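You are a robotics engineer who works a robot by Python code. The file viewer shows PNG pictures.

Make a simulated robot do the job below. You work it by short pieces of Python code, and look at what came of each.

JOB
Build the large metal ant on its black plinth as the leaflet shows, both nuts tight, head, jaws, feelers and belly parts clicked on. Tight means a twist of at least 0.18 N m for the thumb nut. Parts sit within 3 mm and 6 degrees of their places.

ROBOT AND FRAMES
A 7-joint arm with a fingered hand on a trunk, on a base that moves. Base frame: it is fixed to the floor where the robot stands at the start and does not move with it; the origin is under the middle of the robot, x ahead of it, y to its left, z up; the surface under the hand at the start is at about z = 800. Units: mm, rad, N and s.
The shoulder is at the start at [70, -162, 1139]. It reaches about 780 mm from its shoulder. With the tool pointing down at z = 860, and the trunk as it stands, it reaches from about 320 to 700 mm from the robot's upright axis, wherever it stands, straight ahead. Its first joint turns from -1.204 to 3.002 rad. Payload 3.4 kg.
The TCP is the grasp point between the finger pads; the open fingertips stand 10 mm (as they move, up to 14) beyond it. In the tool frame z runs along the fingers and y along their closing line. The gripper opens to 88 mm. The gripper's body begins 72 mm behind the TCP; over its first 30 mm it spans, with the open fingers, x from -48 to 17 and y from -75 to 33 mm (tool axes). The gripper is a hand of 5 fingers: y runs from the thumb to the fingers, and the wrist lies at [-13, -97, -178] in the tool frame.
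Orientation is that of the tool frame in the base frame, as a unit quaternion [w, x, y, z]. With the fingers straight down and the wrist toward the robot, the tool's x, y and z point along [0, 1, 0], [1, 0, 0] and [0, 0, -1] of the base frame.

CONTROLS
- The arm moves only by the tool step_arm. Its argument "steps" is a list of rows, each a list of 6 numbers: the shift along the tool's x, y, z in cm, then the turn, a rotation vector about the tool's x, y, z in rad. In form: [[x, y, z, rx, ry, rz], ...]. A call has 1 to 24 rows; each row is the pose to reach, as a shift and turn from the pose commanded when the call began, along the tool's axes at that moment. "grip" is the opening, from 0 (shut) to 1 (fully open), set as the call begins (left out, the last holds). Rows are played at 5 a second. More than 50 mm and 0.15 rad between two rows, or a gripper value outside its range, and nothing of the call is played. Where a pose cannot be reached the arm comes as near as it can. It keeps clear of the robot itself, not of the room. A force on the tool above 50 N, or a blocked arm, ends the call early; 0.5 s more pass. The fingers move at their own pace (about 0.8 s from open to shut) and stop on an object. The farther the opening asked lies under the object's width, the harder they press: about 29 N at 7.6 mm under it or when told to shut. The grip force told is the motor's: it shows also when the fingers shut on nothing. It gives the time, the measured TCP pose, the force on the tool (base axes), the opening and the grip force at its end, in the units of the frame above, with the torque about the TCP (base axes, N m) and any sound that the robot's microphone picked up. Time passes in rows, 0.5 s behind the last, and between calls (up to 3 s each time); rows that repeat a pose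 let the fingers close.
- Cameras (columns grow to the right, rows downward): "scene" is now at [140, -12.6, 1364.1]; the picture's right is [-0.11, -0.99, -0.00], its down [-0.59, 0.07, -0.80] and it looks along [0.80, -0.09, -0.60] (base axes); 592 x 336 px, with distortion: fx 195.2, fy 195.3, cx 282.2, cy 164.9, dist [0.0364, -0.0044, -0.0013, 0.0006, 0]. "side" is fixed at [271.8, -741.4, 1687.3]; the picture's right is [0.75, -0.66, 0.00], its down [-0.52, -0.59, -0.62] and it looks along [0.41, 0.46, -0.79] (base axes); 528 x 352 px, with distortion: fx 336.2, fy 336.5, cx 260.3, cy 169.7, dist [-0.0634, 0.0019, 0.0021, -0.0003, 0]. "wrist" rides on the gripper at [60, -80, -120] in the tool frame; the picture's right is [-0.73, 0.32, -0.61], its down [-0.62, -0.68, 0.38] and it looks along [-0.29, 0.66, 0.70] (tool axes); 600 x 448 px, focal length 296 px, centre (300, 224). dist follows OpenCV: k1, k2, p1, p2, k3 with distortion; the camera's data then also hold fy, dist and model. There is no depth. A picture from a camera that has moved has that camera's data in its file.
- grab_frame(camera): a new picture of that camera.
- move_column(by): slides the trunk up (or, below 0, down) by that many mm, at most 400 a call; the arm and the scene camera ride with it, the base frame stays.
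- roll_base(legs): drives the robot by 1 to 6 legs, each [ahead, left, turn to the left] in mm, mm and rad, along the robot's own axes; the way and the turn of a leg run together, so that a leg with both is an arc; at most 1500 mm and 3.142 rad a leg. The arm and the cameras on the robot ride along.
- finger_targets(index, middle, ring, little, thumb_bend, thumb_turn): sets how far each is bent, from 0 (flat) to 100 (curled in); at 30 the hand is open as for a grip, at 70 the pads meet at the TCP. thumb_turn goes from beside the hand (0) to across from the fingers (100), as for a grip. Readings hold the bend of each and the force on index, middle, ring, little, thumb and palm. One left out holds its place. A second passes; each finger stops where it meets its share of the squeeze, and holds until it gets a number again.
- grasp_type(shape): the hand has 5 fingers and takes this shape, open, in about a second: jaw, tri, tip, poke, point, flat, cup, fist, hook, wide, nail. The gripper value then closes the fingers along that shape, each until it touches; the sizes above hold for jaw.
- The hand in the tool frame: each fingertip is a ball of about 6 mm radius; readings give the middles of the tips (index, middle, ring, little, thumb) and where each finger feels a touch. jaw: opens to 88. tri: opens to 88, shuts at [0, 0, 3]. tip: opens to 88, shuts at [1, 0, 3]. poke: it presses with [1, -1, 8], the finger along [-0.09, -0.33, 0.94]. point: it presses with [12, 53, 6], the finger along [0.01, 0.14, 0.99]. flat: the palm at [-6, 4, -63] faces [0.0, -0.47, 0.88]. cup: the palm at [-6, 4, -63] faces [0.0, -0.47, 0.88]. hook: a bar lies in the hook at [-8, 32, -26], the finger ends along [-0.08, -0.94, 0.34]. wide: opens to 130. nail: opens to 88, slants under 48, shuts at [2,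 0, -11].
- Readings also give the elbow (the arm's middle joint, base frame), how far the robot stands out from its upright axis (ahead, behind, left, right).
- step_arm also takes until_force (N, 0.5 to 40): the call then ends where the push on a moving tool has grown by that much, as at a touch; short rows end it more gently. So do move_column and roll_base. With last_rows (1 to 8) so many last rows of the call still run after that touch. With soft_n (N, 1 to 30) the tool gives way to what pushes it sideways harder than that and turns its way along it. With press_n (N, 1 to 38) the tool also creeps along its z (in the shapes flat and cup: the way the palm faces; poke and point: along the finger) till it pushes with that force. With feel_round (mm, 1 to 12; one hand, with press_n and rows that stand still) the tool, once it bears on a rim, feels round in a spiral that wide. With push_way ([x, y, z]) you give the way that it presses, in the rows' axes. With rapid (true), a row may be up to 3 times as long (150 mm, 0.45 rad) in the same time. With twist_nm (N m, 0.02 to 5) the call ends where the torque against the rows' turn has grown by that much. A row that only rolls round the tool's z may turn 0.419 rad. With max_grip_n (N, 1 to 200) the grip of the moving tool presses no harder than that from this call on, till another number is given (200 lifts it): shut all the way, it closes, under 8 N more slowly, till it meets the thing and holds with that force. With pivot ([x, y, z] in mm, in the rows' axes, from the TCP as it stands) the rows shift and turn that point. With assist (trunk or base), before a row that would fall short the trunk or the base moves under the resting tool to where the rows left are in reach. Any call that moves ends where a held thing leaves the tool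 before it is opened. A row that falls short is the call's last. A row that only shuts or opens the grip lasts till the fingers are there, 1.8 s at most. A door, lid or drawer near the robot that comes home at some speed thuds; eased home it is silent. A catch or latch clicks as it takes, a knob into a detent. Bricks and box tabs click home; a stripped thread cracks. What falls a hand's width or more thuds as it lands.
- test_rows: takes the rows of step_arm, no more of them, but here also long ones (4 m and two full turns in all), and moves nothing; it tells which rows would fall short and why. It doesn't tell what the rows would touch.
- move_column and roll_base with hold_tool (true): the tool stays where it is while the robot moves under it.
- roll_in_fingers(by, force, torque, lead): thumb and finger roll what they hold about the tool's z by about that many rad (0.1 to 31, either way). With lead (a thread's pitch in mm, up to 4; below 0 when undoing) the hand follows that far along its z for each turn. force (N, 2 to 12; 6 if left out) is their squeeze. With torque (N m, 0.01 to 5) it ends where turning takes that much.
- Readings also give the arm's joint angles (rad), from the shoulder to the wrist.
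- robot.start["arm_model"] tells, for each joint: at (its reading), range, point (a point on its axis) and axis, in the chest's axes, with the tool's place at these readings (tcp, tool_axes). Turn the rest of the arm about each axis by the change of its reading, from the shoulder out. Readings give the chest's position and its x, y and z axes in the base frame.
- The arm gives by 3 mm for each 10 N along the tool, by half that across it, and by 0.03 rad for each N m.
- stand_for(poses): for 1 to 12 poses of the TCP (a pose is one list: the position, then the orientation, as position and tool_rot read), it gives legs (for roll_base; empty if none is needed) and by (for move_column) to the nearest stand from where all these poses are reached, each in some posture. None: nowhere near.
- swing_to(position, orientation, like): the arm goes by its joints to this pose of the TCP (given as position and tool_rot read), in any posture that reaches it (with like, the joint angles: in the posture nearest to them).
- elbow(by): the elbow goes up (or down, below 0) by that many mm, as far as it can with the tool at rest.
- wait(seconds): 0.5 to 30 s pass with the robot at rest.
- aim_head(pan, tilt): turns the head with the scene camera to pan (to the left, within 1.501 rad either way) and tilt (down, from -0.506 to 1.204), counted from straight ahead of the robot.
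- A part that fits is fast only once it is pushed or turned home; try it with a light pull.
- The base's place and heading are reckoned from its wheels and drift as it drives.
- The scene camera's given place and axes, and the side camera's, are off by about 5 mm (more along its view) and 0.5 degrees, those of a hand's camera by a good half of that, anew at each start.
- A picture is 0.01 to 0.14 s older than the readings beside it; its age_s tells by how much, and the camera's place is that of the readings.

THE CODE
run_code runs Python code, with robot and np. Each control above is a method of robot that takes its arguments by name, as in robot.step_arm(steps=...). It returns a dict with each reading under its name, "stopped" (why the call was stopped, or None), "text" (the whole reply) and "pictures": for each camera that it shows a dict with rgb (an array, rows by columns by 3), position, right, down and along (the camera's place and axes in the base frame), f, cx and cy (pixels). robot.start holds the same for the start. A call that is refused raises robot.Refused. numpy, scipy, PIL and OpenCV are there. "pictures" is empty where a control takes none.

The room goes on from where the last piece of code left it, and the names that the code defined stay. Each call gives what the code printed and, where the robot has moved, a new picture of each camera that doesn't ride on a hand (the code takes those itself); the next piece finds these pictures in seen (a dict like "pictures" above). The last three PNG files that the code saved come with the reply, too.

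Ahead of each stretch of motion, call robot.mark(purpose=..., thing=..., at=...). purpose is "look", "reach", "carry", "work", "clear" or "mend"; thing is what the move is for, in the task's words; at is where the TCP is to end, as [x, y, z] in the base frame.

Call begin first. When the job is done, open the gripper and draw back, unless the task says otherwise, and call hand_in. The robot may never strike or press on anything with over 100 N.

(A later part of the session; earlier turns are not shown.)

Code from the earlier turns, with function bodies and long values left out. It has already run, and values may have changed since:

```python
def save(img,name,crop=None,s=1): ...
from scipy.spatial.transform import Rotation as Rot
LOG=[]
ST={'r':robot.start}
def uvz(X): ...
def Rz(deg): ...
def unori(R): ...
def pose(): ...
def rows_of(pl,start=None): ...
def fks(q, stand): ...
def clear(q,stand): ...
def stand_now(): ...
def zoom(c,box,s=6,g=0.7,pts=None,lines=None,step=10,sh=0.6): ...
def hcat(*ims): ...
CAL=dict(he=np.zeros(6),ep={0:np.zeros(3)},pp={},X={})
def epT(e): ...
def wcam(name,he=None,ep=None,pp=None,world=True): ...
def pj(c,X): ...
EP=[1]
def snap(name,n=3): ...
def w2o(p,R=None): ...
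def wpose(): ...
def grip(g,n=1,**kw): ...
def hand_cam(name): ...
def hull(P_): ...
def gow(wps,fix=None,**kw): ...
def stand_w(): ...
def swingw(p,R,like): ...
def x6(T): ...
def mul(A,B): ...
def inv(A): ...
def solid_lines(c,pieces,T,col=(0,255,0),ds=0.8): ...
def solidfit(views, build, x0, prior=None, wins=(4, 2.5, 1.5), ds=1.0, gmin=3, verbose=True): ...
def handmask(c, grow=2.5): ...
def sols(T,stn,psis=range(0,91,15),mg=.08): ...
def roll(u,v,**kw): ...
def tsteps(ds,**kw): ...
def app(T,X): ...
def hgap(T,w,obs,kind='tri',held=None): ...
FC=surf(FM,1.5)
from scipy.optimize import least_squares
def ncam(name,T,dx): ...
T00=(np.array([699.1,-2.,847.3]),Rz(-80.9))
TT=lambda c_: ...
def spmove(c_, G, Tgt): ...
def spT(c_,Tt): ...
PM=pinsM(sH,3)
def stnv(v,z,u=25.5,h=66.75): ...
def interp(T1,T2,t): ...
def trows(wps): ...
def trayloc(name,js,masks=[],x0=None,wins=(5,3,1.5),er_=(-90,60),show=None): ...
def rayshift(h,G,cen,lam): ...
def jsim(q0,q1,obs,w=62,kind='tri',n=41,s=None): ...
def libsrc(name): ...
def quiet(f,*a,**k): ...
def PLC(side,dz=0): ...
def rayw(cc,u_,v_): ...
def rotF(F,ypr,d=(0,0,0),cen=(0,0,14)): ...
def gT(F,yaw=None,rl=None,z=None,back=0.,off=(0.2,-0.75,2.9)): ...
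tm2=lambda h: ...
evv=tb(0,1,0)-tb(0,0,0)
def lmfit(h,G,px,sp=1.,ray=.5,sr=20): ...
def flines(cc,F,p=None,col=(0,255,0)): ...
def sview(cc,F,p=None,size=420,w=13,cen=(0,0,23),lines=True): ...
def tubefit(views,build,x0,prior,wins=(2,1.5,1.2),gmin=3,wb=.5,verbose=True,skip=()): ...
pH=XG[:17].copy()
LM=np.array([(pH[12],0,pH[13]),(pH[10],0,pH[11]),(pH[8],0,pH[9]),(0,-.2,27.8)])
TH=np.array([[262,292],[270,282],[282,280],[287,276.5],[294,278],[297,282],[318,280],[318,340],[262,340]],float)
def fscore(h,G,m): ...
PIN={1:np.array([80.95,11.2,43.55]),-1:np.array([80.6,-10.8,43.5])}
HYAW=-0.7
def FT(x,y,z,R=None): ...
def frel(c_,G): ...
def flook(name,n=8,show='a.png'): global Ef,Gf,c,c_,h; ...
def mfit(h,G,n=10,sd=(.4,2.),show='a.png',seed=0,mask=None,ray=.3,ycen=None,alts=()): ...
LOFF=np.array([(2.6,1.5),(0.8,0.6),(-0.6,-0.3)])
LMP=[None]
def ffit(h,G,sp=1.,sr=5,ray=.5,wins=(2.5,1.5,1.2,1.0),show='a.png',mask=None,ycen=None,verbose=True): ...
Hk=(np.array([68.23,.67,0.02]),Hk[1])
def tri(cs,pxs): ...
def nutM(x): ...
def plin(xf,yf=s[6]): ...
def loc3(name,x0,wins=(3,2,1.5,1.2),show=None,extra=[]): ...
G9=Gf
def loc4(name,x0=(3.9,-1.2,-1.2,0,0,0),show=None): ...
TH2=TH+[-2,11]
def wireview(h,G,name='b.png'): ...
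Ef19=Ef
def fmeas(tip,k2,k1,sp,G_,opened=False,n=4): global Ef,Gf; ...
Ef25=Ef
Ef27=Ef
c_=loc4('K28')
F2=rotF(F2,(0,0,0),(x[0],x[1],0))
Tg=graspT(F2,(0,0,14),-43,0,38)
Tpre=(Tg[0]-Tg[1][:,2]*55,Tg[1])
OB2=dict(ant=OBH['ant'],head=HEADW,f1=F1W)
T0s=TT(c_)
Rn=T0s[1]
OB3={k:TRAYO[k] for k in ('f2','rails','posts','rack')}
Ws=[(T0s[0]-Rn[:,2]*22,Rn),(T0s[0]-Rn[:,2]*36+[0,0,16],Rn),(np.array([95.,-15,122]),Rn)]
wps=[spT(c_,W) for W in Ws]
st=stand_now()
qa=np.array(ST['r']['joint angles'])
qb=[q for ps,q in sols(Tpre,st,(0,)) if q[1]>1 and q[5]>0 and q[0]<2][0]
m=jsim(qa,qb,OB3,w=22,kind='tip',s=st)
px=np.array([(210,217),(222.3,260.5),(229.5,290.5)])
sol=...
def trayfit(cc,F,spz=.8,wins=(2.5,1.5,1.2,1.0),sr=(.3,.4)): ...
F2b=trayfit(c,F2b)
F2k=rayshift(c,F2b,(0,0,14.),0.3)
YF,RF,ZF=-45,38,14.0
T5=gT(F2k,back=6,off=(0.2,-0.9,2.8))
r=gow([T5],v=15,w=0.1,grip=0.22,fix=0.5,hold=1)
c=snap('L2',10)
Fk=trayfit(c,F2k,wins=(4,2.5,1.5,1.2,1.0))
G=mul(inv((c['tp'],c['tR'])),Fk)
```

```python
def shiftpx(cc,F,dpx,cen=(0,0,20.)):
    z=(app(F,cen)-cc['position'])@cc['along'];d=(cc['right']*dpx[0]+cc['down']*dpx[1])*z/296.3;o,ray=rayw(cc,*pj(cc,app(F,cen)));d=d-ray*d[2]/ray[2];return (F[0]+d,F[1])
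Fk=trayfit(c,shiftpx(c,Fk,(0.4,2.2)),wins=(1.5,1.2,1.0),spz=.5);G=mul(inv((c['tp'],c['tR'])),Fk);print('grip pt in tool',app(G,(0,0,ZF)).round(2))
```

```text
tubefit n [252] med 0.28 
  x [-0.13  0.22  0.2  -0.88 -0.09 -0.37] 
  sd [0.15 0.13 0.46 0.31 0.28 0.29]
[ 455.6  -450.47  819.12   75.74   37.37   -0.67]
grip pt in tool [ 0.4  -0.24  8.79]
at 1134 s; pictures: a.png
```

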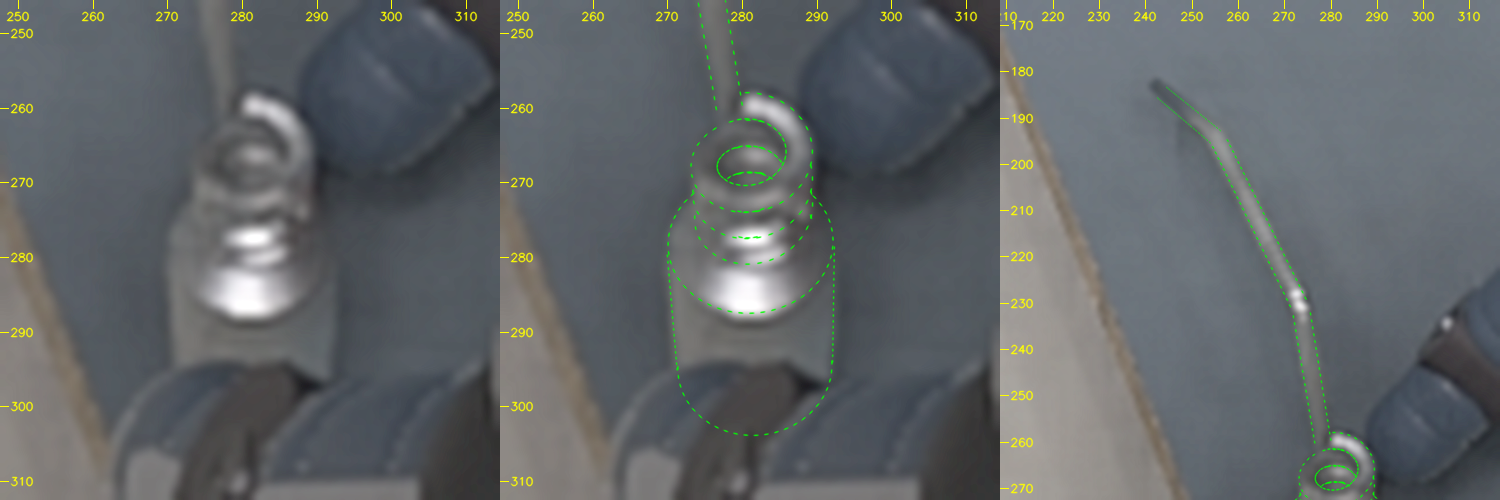

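```python
r=tsteps([(0.05,0.35,3.0),(0.1,0.7,5.8),(0.1,0.7,5.8)]);print(r['fingertips'])
c=snap('L3',10)
best_=None
for dy in (-2,0,2):
    F_=quiet(trayfit,c,shiftpx(c,Fk,(0,dy)),wins=(2.5,1.5,1.2,1.0),spz=.5);sc=fscore(c,F_,handmask(c,1.));G=mul(inv((c['tp'],c['tR'])),F_);print(round(sc,3),x6(F_).round(2),app(G,(0,0,ZF)).round(2))
    if best_ is None or sc>best_[0]: best_=(sc,F_)
Fk3=trayfit(c,best_[1],wins=(1.0,),spz=.3);G=mul(inv((c['tp'],c['tR'])),Fk3);print('grip pt in tool',app(G,(0,0,ZF)).round(2))
```

```text
t 1134.8 F [-0.8, 0.4, -0.8] T [0.0, -0.04, 0.01] w 17.9 ff 0.0 [0.0, 0.1, 0.0, 0.0, 0.1, 0.0] q [0.382, 2.108, -2.025, 1.543, 0.431, 0.637, 1.606]
   moved [-0.65  1.78 -4.8 ] world [ 461.23 -440.47  833.1 ] [ 24.77 -25.47   9.75] clear 203
[[0.4, 15.8, 3.4], [-7.0, -3.1, -40.2], [-21.0, -6.1, -47.0], [-30.7, -7.0, -51.5], [0.3, -17.7, 2.6]]
4.027 [ 456.19 -450.17  819.24   74.9    37.41   -0.72] [-0.71 -1.83  3.84]
3.488 [ 456.56 -450.2   819.27   77.13   37.27   -0.72] [-0.71 -1.81  3.77]
3.569 [ 455.49 -451.67  819.25   75.91   37.26   -0.8 ] [-1.78 -3.12  4.25]
tubefit n [218] med 0.25 
  x [-0.02 -0.05  0.02 -0.07  0.05 -0.04] 
  sd [0.14 0.13 0.29 0.33 0.28 0.32]
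[ 456.16 -450.21  819.27   74.83   37.46   -0.76]
grip pt in tool [-0.73 -1.86  3.83]
at 1135 s; pictures: scene, side, a.png
```

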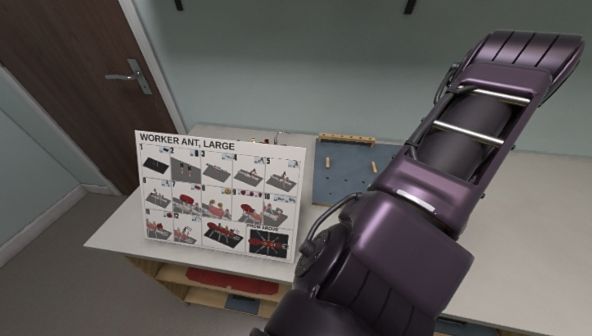

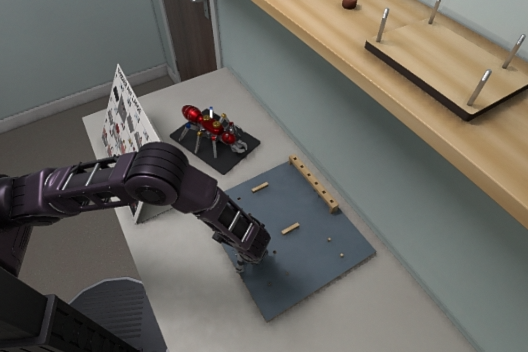

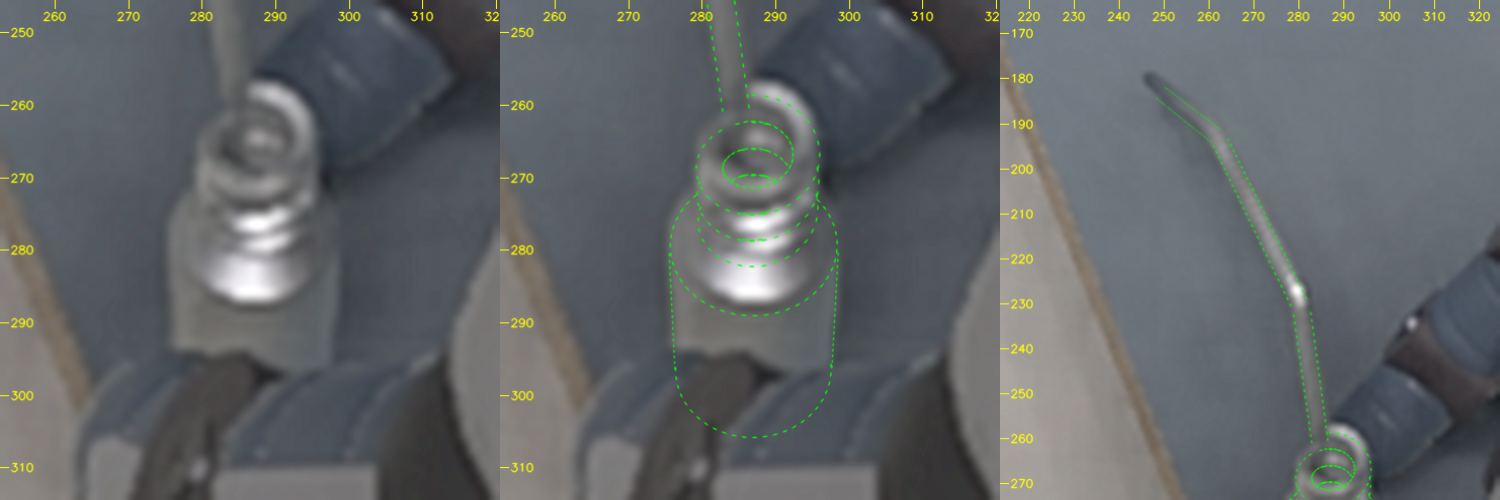

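```python
F_=shiftpx(c,(Fk3[0],Fk[1]),(0,-2.5));F_=rayshift(c,F_,(0,0,14.),0.3)
Fk3=trayfit(c,F_,wins=(1.2,1.0,1.0),spz=.3);G=mul(inv((c['tp'],c['tR'])),Fk3);print(fscore(c,Fk3,handmask(c,1.)),'grip pt in tool',app(G,(0,0,ZF)).round(2),(pj(c,app(Fk3,LM[:3]))-LOFF).round(1).tolist())
wireview(hand_cam('L3'),G)
```

```text
tubefit n [227] med 0.31 
  x [ 0.03 -0.12  0.04 -0.14  0.04 -0.04] 
  sd [0.14 0.13 0.29 0.33 0.28 0.31]
[ 456.95 -449.34  819.01   75.6    37.41   -0.72]
4.245310972334044 grip pt in tool [-0.18 -0.87  3.72] [[245.0, 179.9], [260.2, 190.8], [280.5, 229.1]]
at 1135 s; pictures: a.png, b.png
```

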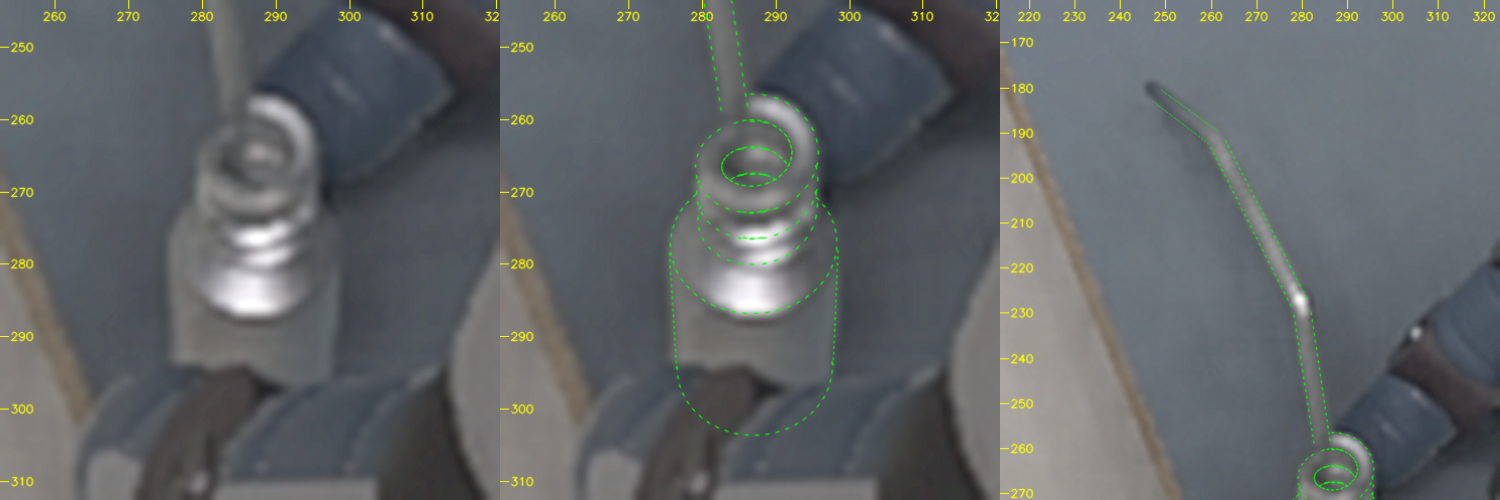

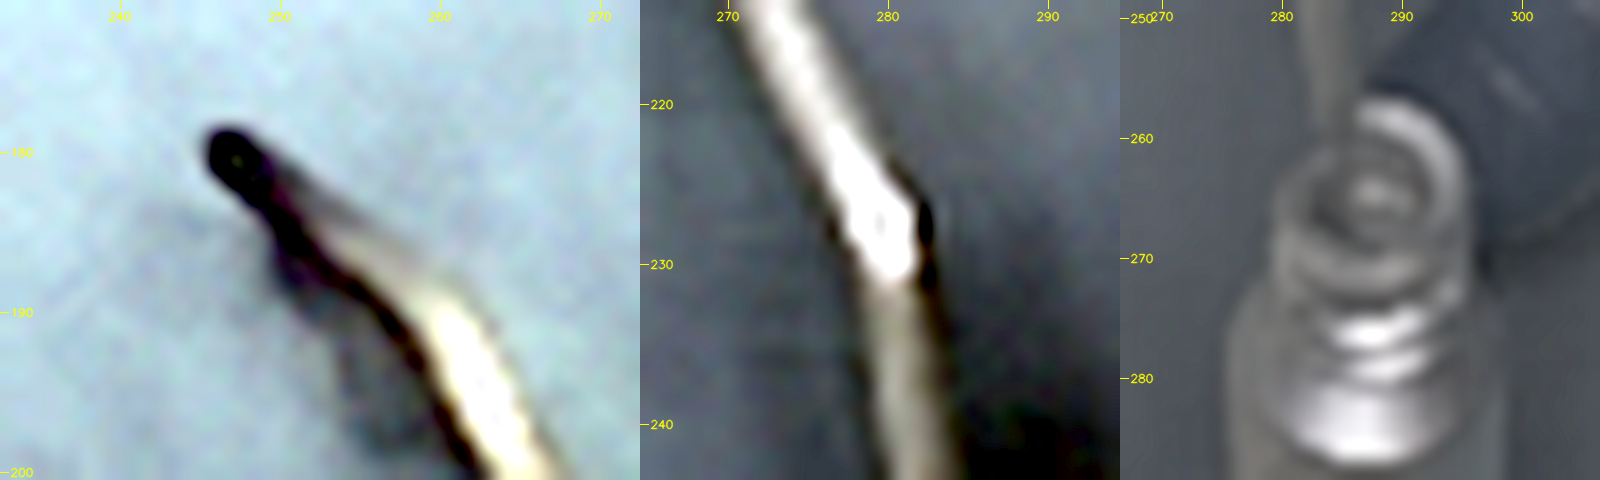

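```python
GL3=G
r=tsteps([(0,0,0.6)]*8,grip=0.0,max_grip_n=6);print(r['fingertips'])
c=snap('L4',10);h=hand_cam('L4');wireview(h,GL3)
```

```text
t 1136.7 F [-0.2, 0.3, -0.6] T [-0.03, -0.01, 0.0] w 8.4 ff 6.1 [5.8, 0.0, 0.0, 0.0, 5.9, 0.0] q [0.382, 2.107, -2.025, 1.539, 0.433, 0.637, 1.606]
   > mean force: [0.03, 0.07, 0.01]
   > touch: [[0.7, 4.0, 2.4], -, -, -, [0.2, -7.8, 2.3]]
   moved [ 0.4  -0.09 -0.5 ] world [ 461.63 -440.56  832.6 ] [ 24.77 -25.47   9.75] clear 203
[[1.7, 8.7, 2.7], [-6.6, -2.9, -49.2], [-20.6, -5.7, -53.9], [-29.5, -7.1, -58.3], [0.3, -11.7, 1.5]]
at 1137 s; pictures: scene, side, b.png
```

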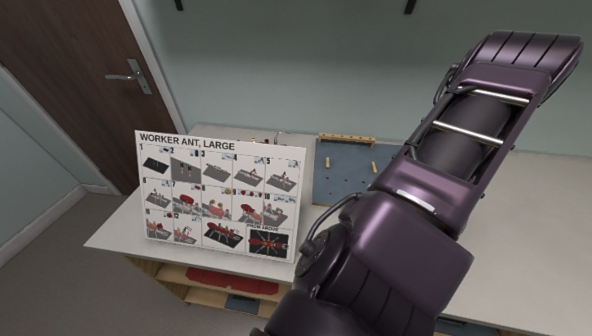

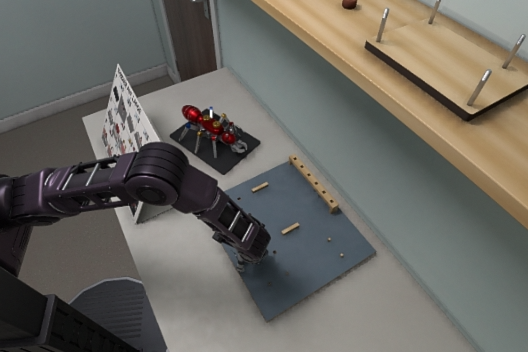

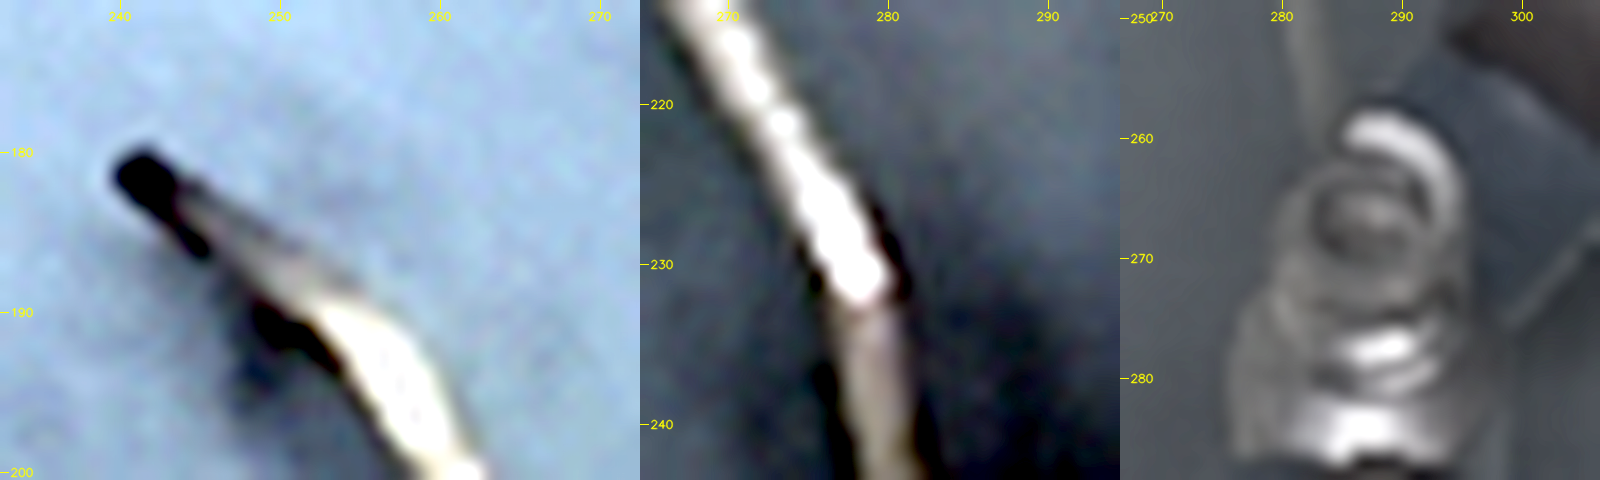

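```python
TH0=TH.copy();TH=TH0+[-1,5]
LMP[0]=[(239.8,180.2),(255.3,191.2),(277.7,230.3)]
G_=lmfit(h,GL3,np.r_[np.array(LMP[0])+LOFF,[(286.7,266.2)]],sp=1.5,ray=.4)
GL4=mfit(h,G_,n=4)
SIDE=-1
Thov=mul(PLC(-1,60),inv(GL4));print(uvz(Thov[0]),unori(Thov[1]))
DV=285;st=stand_now()
Tb=(Thov[0]-evv*DV,Thov[1])
T0w=wpose();W1=(T0w[0]+[0,0,45],T0w[1])
qa=[q for ps,q in sols(W1,st,(-1,)) if q[1]>1 and q[5]>0 and q[0]<2][0]
qb=[q for ps,q in sols(Tb,st,(0,)) if q[1]>1 and q[5]>0 and q[0]<1][0];print(qa.round(2),qb.round(2))
Re,te=epT(CAL['ep'][EP[0]])
def fkw(q): o,T,R,_=fks(q,st);return (Re@T+te,Re@R)
WP=[W1]+[fkw(qa+(qb-qa)*t) for t in (.2,.4,.6,.8)]+[Tb]
for W in WP: print(uvz(W[0]).round(),np.round(unori(W[1])),round(app(mul(W,GL4),FC)[:,2].min()),np.round(np.degrees(np.arccos(mul(W,GL4)[1][2,2]))))
trows(WP)
```

```text
lm [ 0.2  0.1 -0.1  2.2 -1.1 -2.3] [-0.  -0.2  0.3  0.9  0.1  0.2 -0.4 -1. ]
  4.182 grip pt [-0.06 -0.8   3.36] bottom [-8.91 -0.16 14.19] rel G3 [-3.5 -0.9 -2.9]
  4.171 grip pt [-0.03 -0.85  3.4 ] bottom [-8.87 -0.23 14.24] rel G3 [-3.5 -0.9 -2.7]
  4.167 grip pt [-0.02 -0.79  3.41] bottom [-8.87 -0.17 14.24] rel G3 [-3.5 -0.9 -2.8]
  4.154 grip pt [-0.01 -0.8   3.33] bottom [-8.87 -0.16 14.15] rel G3 [-3.5 -0.9 -2.9]
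[702.17  47.93 957.1 ] [-127.57   -2.62   39.28]
[ 0.29  2.21 -1.94  1.58  0.4   0.71  1.66] [-0.55  2.35 -0.86  1.58 -1.23  0.92  0.16]
[ 535. -347.  878.] [ 25. -25.  10.] 860 36.0
[ 546. -350.  899.] [ 62. -33.   6.] 877 44.0
[ 574. -349.  922.] [107. -41.  14.] 901 44.0
[ 615. -333.  942.] [156. -38.  31.] 926 36.0
[ 661. -295.  956.] [-162.  -23.   41.] 939 21.0
code758:15: RuntimeWarning: invalid value encountered in arccos
  for W in WP: print(uvz(W[0]).round(),np.round(unori(W[1])),round(app(mul(W,GL4),FC)[:,2].min()),np.round(np.degrees(np.arccos(mul(W,GL4)[1][2,2]))))
[ 702. -237.  957.] [-128.   -3.   39.] 940 nan
would fall short: row 6 (row 6: joint 6, 7 at its end (1 is at the shoulder); short by 6.0 mm and 0.436 rad; another posture of the arm reaches the last pose; with assist the robot looks for a place from which the rows are in reach)
fingertips at the last pose, as now bent (base frame): [[629.0, -380.0, 954.0], [605.0, -348.0, 989.0], [597.0, -338.0, 984.0], [589.0, -330.0, 981.0], [641.0, -364.0, 955.0]]
at 1137 s; pictures: scene, side, a.png
```

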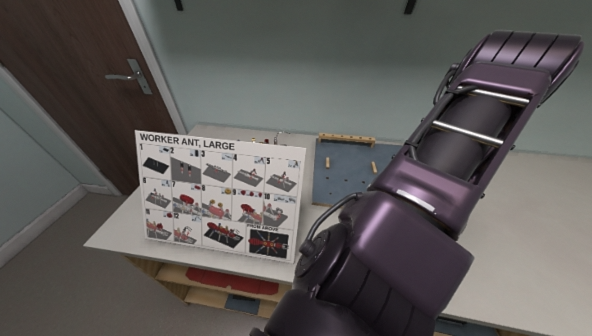

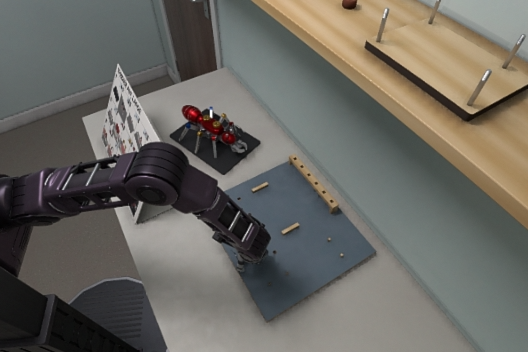

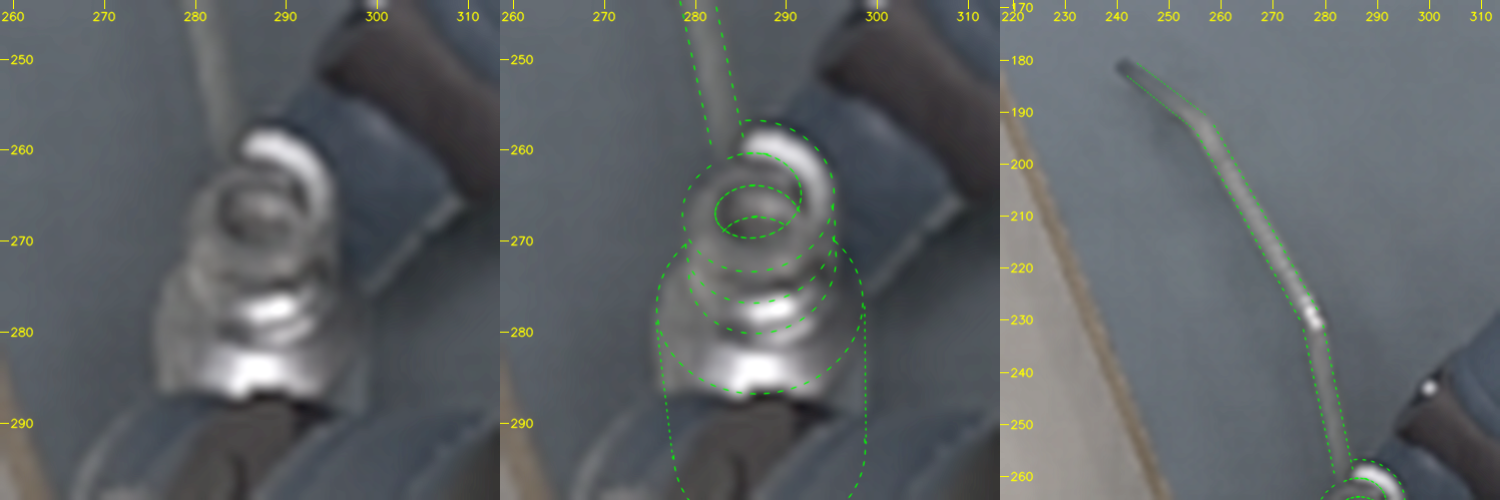

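```python
rows=np.array(rows_of([w2o(*w) for w in WP],pose()));print(rows.round(2))
for i in range(1,len(rows)):
    v=rows[i,3:];a=np.linalg.norm(v);alt=v*(a-2*np.pi)/max(a,1e-9)
    if np.linalg.norm(alt-rows[i-1,3:])<np.linalg.norm(v-rows[i-1,3:]): rows[i,3:]=alt
r_=robot.test_rows(steps=rows.tolist());print(r_['text'])
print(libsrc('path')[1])
```

```text
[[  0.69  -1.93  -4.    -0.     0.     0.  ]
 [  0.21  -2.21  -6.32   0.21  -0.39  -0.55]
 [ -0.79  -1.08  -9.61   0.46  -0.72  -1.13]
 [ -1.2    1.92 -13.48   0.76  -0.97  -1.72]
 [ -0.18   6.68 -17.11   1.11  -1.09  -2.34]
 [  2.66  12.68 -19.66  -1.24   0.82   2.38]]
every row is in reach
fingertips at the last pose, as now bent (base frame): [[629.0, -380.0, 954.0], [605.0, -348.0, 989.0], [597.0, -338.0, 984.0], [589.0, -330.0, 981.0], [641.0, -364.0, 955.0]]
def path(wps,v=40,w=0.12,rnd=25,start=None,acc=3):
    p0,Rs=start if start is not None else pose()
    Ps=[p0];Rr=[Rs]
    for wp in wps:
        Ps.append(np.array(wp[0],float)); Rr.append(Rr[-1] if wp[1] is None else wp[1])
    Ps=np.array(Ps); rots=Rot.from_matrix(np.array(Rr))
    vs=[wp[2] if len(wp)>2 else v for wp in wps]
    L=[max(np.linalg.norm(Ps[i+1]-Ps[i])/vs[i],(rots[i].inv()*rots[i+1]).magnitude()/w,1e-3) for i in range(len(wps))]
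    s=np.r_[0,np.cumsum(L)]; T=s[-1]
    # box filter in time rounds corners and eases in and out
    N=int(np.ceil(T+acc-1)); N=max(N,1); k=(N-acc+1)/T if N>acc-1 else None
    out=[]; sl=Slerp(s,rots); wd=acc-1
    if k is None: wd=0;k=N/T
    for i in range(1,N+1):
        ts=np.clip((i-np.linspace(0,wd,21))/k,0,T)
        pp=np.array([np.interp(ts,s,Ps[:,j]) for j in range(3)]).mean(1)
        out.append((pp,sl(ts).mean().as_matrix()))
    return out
at 1137 s; pictures: scene, side
```

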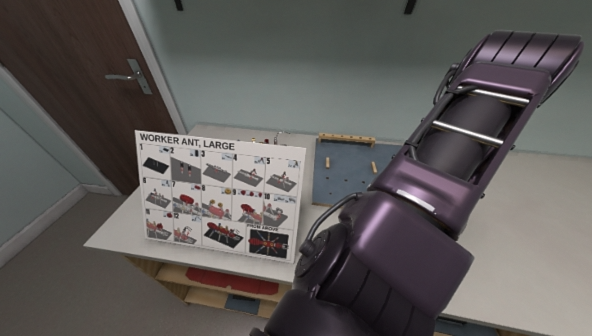

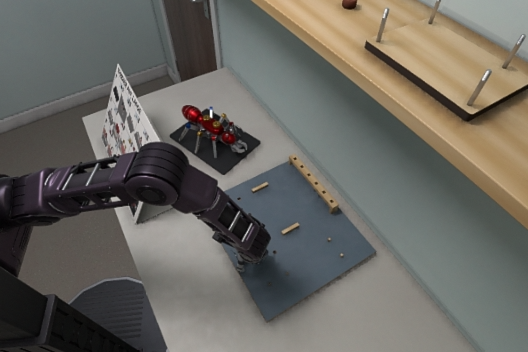

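```python
WP[-1]=(Tb[0]+[0,0,10],Tb[1]);WP[-2]=(WP[-2][0]+[0,0,6],WP[-2][1])
robot.mark(purpose="carry",thing="feeler",at=[float(v) for v in mul(PLC(-1,0),inv(GL4))[0]])
r=gow([(W1[0],W1[1],15)]+WP[1:],v=25,w=0.12,fix=0)
c=snap('L5',10);h=hand_cam('L5');wireview(h,GL4)
q=np.array(ST['r']['joint angles']);print([round(clear(q,stnv(v,stand_now()[3]))) for v in (-116,-50,20,90,163)])
```

```text
t 1145.0 F [-0.1, 0.0, 0.0] T [-0.03, 0.01, 0.02] w 7.7 ff 5.4 [5.7, 0.0, 0.1, 0.0, 5.9, 0.0] q [-0.527, 2.389, -0.902, 1.616, -1.215, 0.897, 0.147]
   > touch: [[-0.2, 3.9, 3.2], -, -, -, [1.0, -7.9, 3.0]]
   world [ 645.13 -362.9   965.7 ] [-127.74   -2.68   39.3 ] err [-0.8   0.44 -1.4 ] psi -2 clear 87
[89, 83, 84, 86, 87]
at 1145 s; pictures: scene, side, b.png
```

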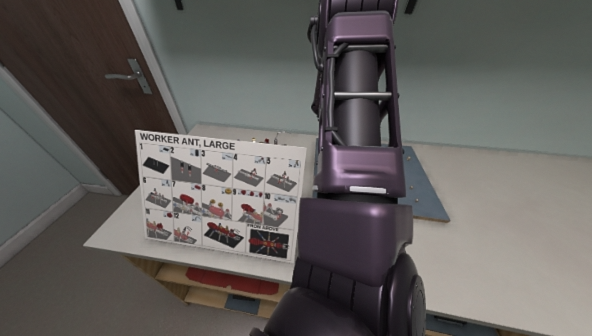

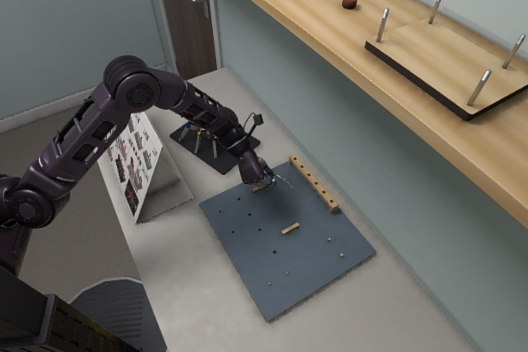

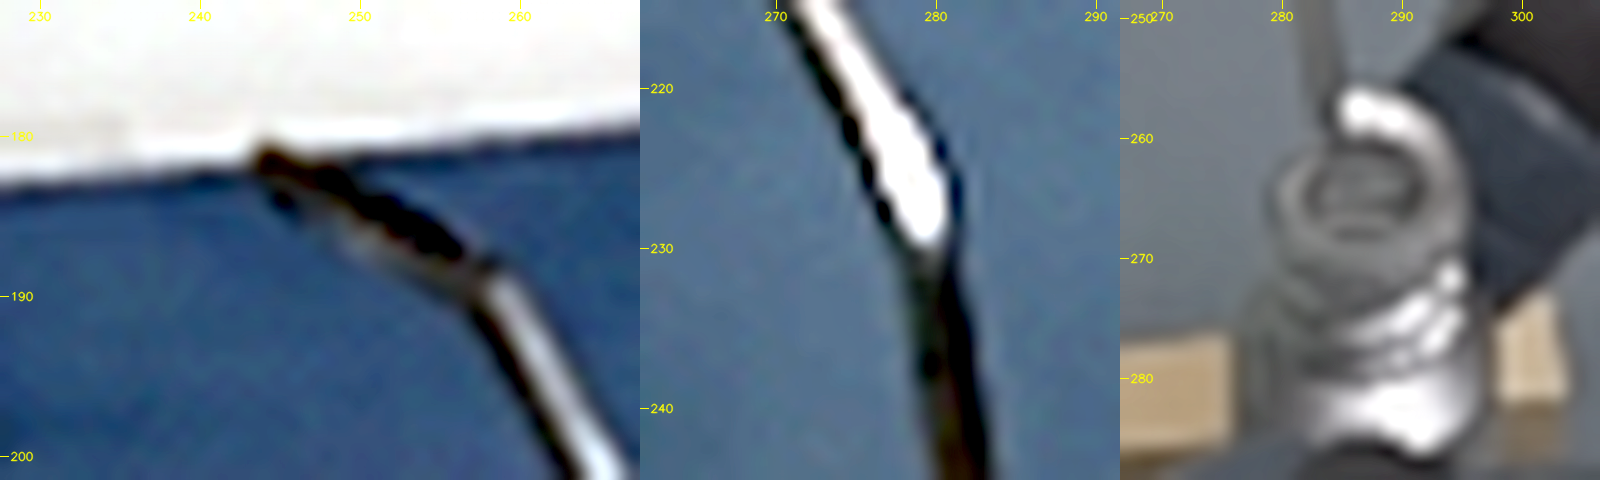

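```python
s0=stand_w();r=roll(s0[0],s0[1]+DV)
c=snap('L6',10);h=hand_cam('L6');wireview(h,GL4)
cw=wcam('L6');save(zoom(cw,(150,230,480,448),3.5,step=20,lines=solid_lines(cw,PM,mul(T00,Hk),ds=.8)+flines(cw,mul(T00,Ef27))),'a.png')
```

```text
t 1147.4 F [-0.7, 0.1, -0.6] T [0.01, 0.02, -0.01] w 8.3 ff 6.1 [5.7, 0.1, 0.0, 0.0, 5.7, 0.0] q [-0.531, 2.389, -0.901, 1.618, -1.216, 0.897, 0.15]
   > touch: [[1.6, 5.2, 2.8], -, -, -, [-1.2, -6.8, 2.4]]
stand uv [  21.03  159.07 1120.4 ] hrel 64.5007369627843 elbow [476.8, 81.9, 1290.9]
   world [699.41 -92.34 965.3 ] [704.4   39.12 965.3 ] [-127.83   -2.41   39.51] stand [  22.01  153.69   65.95 1120.4 ]
   corrected stand [  22.01  158.98   65.95 1120.4 ]
at 1147 s; pictures: scene, side, b.png, a.png
```

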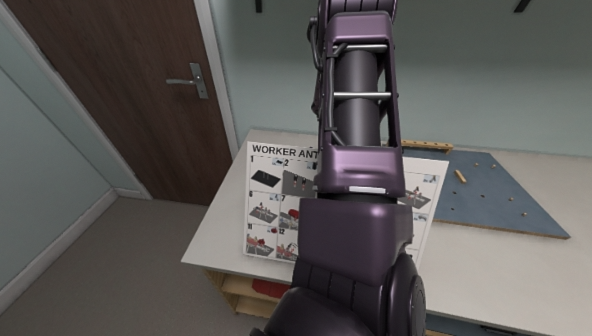

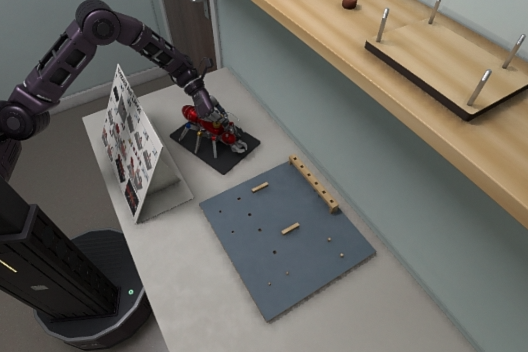

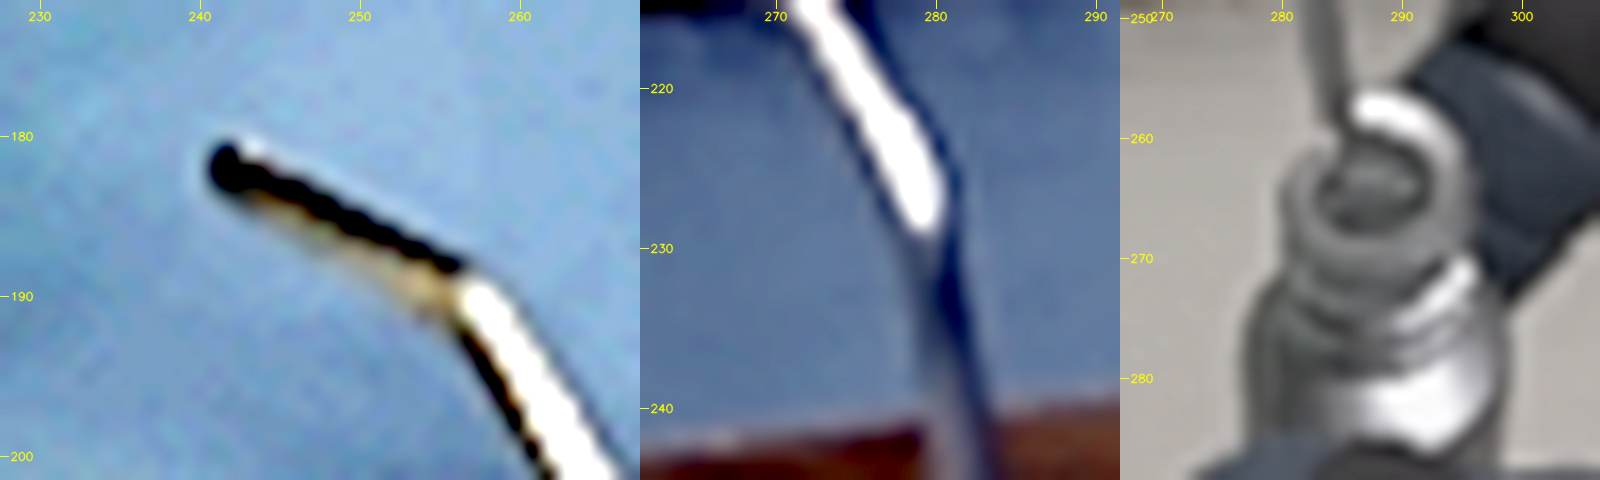

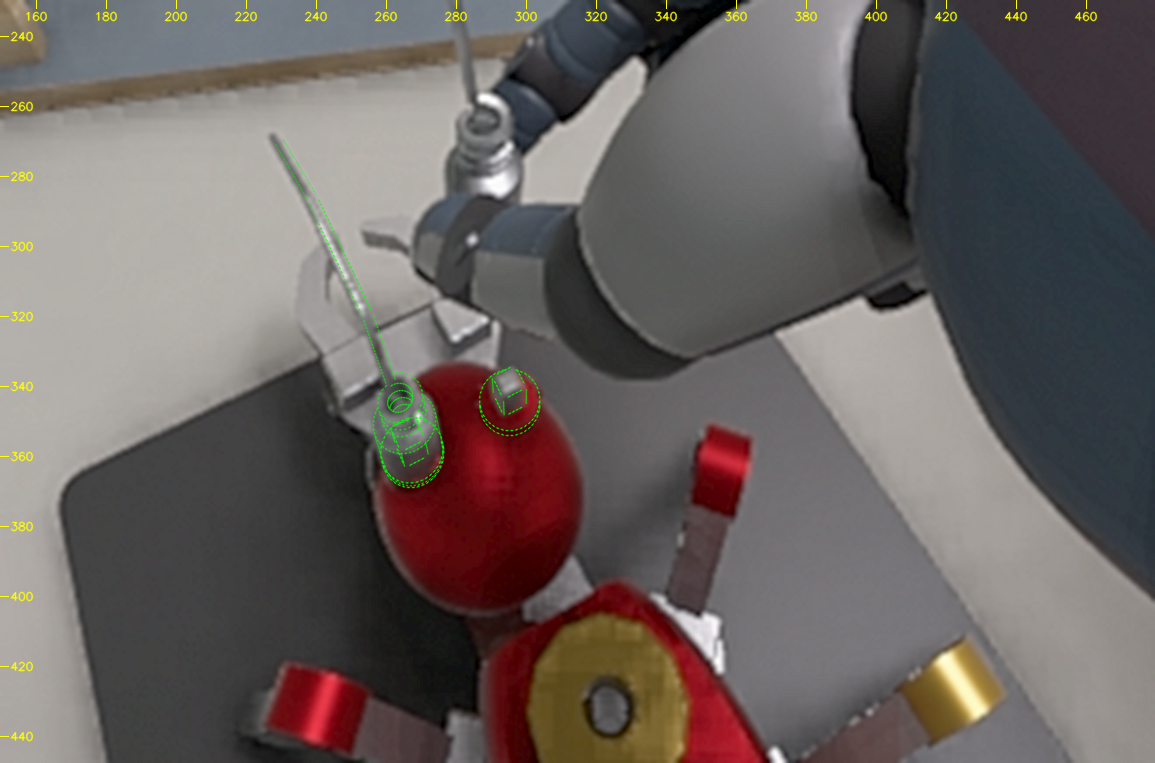

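```python
for e in LOG[-7:]: d=e[-1];print(d['time_s'],d['fingertips'][0],d['fingertips'][4],d['bend'][0],d['bend'][4],d.get('touch'))
def f1mask(cc): return [hull(pj(cc,app(Ef27,np.vstack([FC[FC[:,2]<30]*[1.25,1.25,1.02]]))))]
c_=quiet(loc3,'L6',[1,0,0,0,0,0],wins=(6,4,3));c_=loc3('L6',c_['dx'],extra=f1mask(c_));print(x6(TT(c_)))
x=solidfit([(c_,f1mask(c_)+handmask(c_,1.))],lambda x:[(PM[2:],(Hk[0]+[x[0],x[1],0],Hk[1]))],[0,0],wins=(2.5,1.5,1.2),ds=.5);print('near pin',app(Hk,(12.5,-11,43.5))+[x[0],x[1],0])
def freeG(n,G,lm,mask):
    hh=hand_cam(n);LMP[0]=lm;out=[]
    for sh in (-2,2):
        G_=rayshift(hh,G,(0,0,14.),sh)
        for i in range(5): G_=quiet(ffit,hh,G_,sp=9,ray=9,wins=(1.2,1.0),show=None,mask=mask)
        out.append(app(G_,(0,0,14)).round(2).tolist()+[round(fscore(hh,G_,mask),2)])
    print(n,'start',app(G,(0,0,14)).round(2),'free',out);return G_
LMP[0]=[(240.5,181.5),(256.5,190.3),(279,226)]
G_=lmfit(h,GL4,np.r_[np.array(LMP[0])+LOFF,[(287.5,263.7)]],sp=1.5,ray=.2);GL6=mfit(h,G_,n=4)
_=freeG('L6',GL6,LMP[0],[TH]+tm2(h)[:1])
c19=quiet(loc4,'K19');_=freeG('K19',mul(inv(TT(c19)),Ef19),[(236.8,186.0),(252.5,189.2),(276.3,222.3)],[TH0]+tm2(h)[:1])
c25=quiet(loc4,'K25');_=freeG('K25',mul(inv(TT(c25)),Ef25),[(249.2,185.3),(261.5,190.8),(279.6,224.8)],[TH2]+tm2(h)[:1])
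_=freeG('K9',G9,[(246.3,183.3),(263.7,189.8),(286.8,224.3)],[TH0]+tm2(h)[:1])
save(hcat(*[zoom(hand_cam(n),(260,240,325,320),6,step=10) for n in ('K4','K16','K26','L6')]),'b.png')
```

```text
1131.7 [1.1, 17.7, 3.7] [0.3, -17.8, 3.7] 59.0 60.0 None
1134.0 [0.4, 15.8, 3.4] [0.3, -17.7, 2.6] 60.0 61.0 None
1134.8 [0.4, 15.8, 3.4] [0.3, -17.7, 2.6] 60.0 61.0 None
1136.7 [1.7, 8.7, 2.7] [0.3, -11.7, 1.5] 68.0 64.0 [[0.7, 4.0, 2.4], None, None, None, [0.2, -7.8, 2.3]]
1140.8 [1.7, 8.7, 2.7] [0.3, -11.7, 1.5] 68.0 64.0 [[0.4, 3.9, 2.8], None, None, None, [0.3, -7.2, 1.7]]
1145.0 [1.7, 8.7, 2.7] [0.7, -11.6, 2.1] 68.0 65.0 [[-0.2, 3.9, 3.2], None, None, None, [1.0, -7.9, 3.0]]
1147.4 [1.7, 8.7, 2.7] [-0.4, -12.0, 1.9] 67.0 65.0 [[1.6, 5.2, 2.8], None, None, None, [-1.2, -6.8, 2.4]]
loc3 L6 [ 0.19 -0.53  0.64  0.01  0.09 -0.03] sd [0.15 0.16 0.39] n [43, 41, 41, 0, 32, 109] med 0.23
[  84.47  -12.72  118.64   41.01  -39.41 -176.8 ]
solidfit n [107] median 0.23 
  x [0.35 0.06] 
  sd [0.14 0.11]
near pin [ 80.86 -10.8   43.44]
lm [ 0.2  0.4 -0.2  0.8  2.9  2.3] [-0.1  0.2  0.3  0.2  0.1  0.8 -0.4 -1.1]
  5.397 grip pt [ 0.09 -0.41  2.93] bottom [-8.91 -0.52 13.66] rel G3 [-2.9  1.7 -1.1]
  5.380 grip pt [ 0.07 -0.35  2.92] bottom [-8.93 -0.45 13.65] rel G3 [-2.8  1.7 -1.2]
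  5.376 grip pt [ 0.09 -0.39  2.91] bottom [-8.92 -0.5  13.63] rel G3 [-2.9  1.7 -1.1]
  5.376 grip pt [ 0.09 -0.38  2.94] bottom [-8.91 -0.49 13.66] rel G3 [-2.9  1.7 -1.1]
L6 start [ 0.09 -0.41  2.93] free [[0.42, -1.24, 1.77, 5.43], [0.42, -1.23, 1.8, 5.42]]
K19 start [ 1.53 -1.32  1.55] free [[1.84, -1.6, 1.67, 5.54], [1.3, -1.07, 1.7, 5.58]]
K25 start [-0.06 -2.02  1.82] free [[0.02, -2.23, 1.6, 5.47], [-0.11, -2.47, 1.51, 5.39]]
K9 start [-1.86 -0.45 -0.58] free [[-2.19, 0.28, 0.08, 5.85], [-1.45, -1.96, -1.89, 5.97]]
at 1147 s; pictures: a.png, b.png
```

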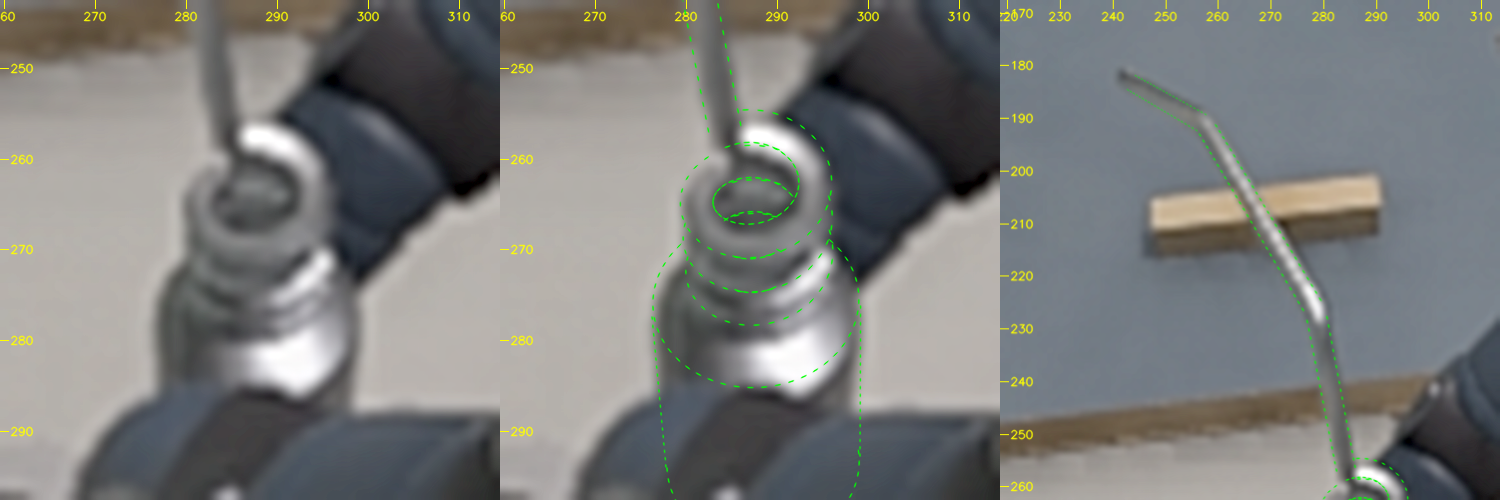

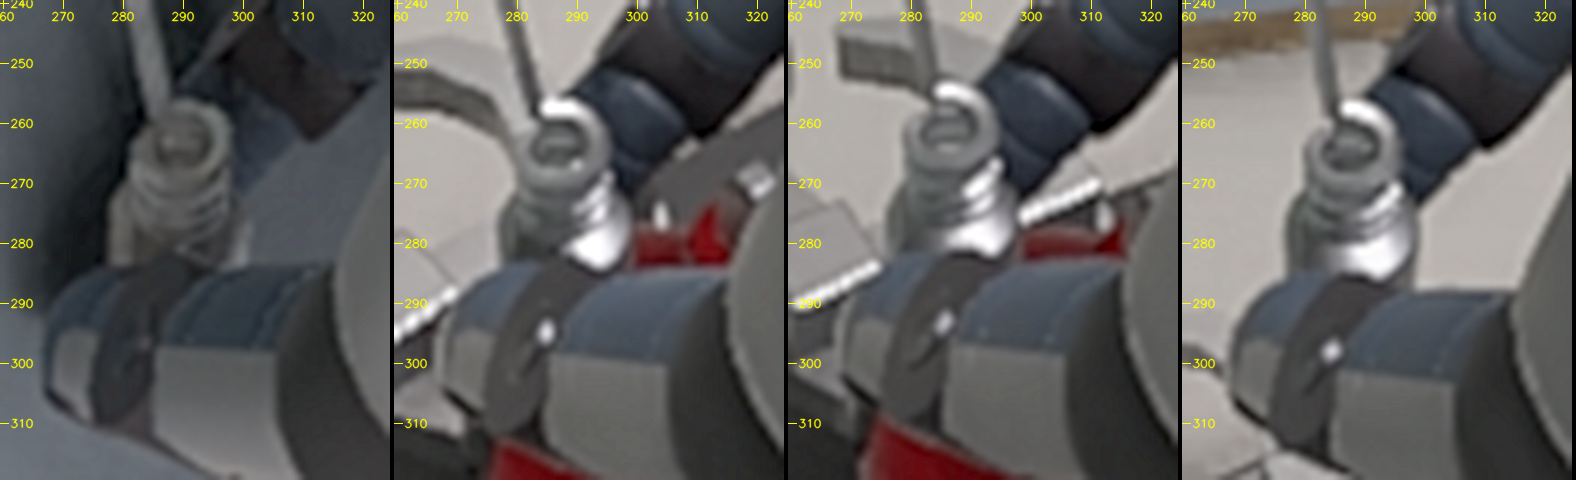

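```python
Gf=rayshift(h,GL6,(0,0,14.),-2.3);print(app(Gf,(0,0,14)))
PIN[-1]=np.array([80.15,-11.35,43.5]);SIDE=-1
RN=Rz(HYAW+0.8)@Rot.from_euler('ZYX',(0,0.3,0.2),degrees=True).as_matrix()
Ef=frel(c_,Gf)
for z in (50,35,20,4,-10): print(z,hgap(mul(T00,mul(FT(0,0,z,RN),inv(Gf))),8,OB2,'tip',held=app(Gf,FC[::6])))
print('open',hgap(mul(T00,mul(FT(0,0,-10,RN),inv(Gf))),17,OB2,'tip'))
Wa=spmove(c_,Gf,FT(0,0,40,RN));Tw=spmove(c_,Gf,FT(0,0,4.5,RN));print(Tw[0]-wpose()[0],unori(Tw[1]))
r=gow([Wa,Tw],v=11,w=0.05,fix=0,hold=1)
c=snap('L7',10);h=hand_cam('L7');wireview(h,Gf)
def loc5(name,x0,show=None):
    cc=ncam(name,T00,np.array(x0,float));cc=quiet(loc3,name,x0,wins=(7,5,3),extra=f1mask(cc));return loc3(name,cc['dx'],show=show,extra=f1mask(cc))
c_=loc5('L7',c_['dx'],show='a.png');Ef=frel(c_,Gf)
```

```text
[ 0.94 -1.58  1.14]
FEELER bottom vs pin top [ 3.71  1.22 60.94] ypr [1.2 2.4 1.8]  tool [ 84.47 -12.72 118.64]
50 {'ant': (59.7, 'thumb', 58.1), 'head': (55.3, 'thumb', 50.0), 'f1': (26.7, 'thumb', 23.0)}
35 {'ant': (48.0, 'thumb', 48.1), 'head': (40.4, 'thumb', 35.0), 'f1': (17.3, 'thumb', 18.2)}
20 {'ant': (36.8, 'thumb', 41.2), 'head': (25.6, 'thumb', 20.0), 'f1': (12.3, 'thumb', 13.1)}
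4 {'ant': (24.9, 'thumb', 35.0), 'head': (10.1, 'thumb', 4.0), 'f1': (6.2, 'thumb', 10.6)}
-10 {'ant': (11.9, 'little', 33.8), 'head': (-0.9, 'thumb', 0.3), 'f1': (3.6, 'thumb', 10.6)}
open {'ant': (11.9, 'little'), 'head': (3.3, 'thumb'), 'f1': (2.3, 'thumb')}
[ -1.48   3.97 -56.37] [-128.14    0.18   39.95]
t 1149.3 F [-0.7, -0.2, -1.0] T [0.03, 0.0, -0.01] w 8.4 ff 6.0 [5.6, 0.0, 0.1, 0.0, 5.6, 0.0] q [-0.731, 2.304, -0.768, 1.571, -1.265, 0.894, 0.276]
   > touch: [[0.9, 5.0, 3.3], -, -, -, [-0.4, -7.3, 1.9]]
   world [698.2 -83.6 908.1] [-128.37    0.04   40.04] err [-0.72 -0.41 -0.83] psi -4 clear 56
loc3 L7 [ 0.28 -0.36  0.2   0.12  0.02  0.03] sd [0.08 0.08 0.29] n [44, 14, 45, 0, 49, 73] med 0.29
FEELER bottom vs pin top [ 0.51 -0.54  3.23] ypr [0.6 0.3 0.5]  tool [ 80.72 -14.15  61.  ]
at 1149 s; pictures: scene, side, b.png, a.png
```

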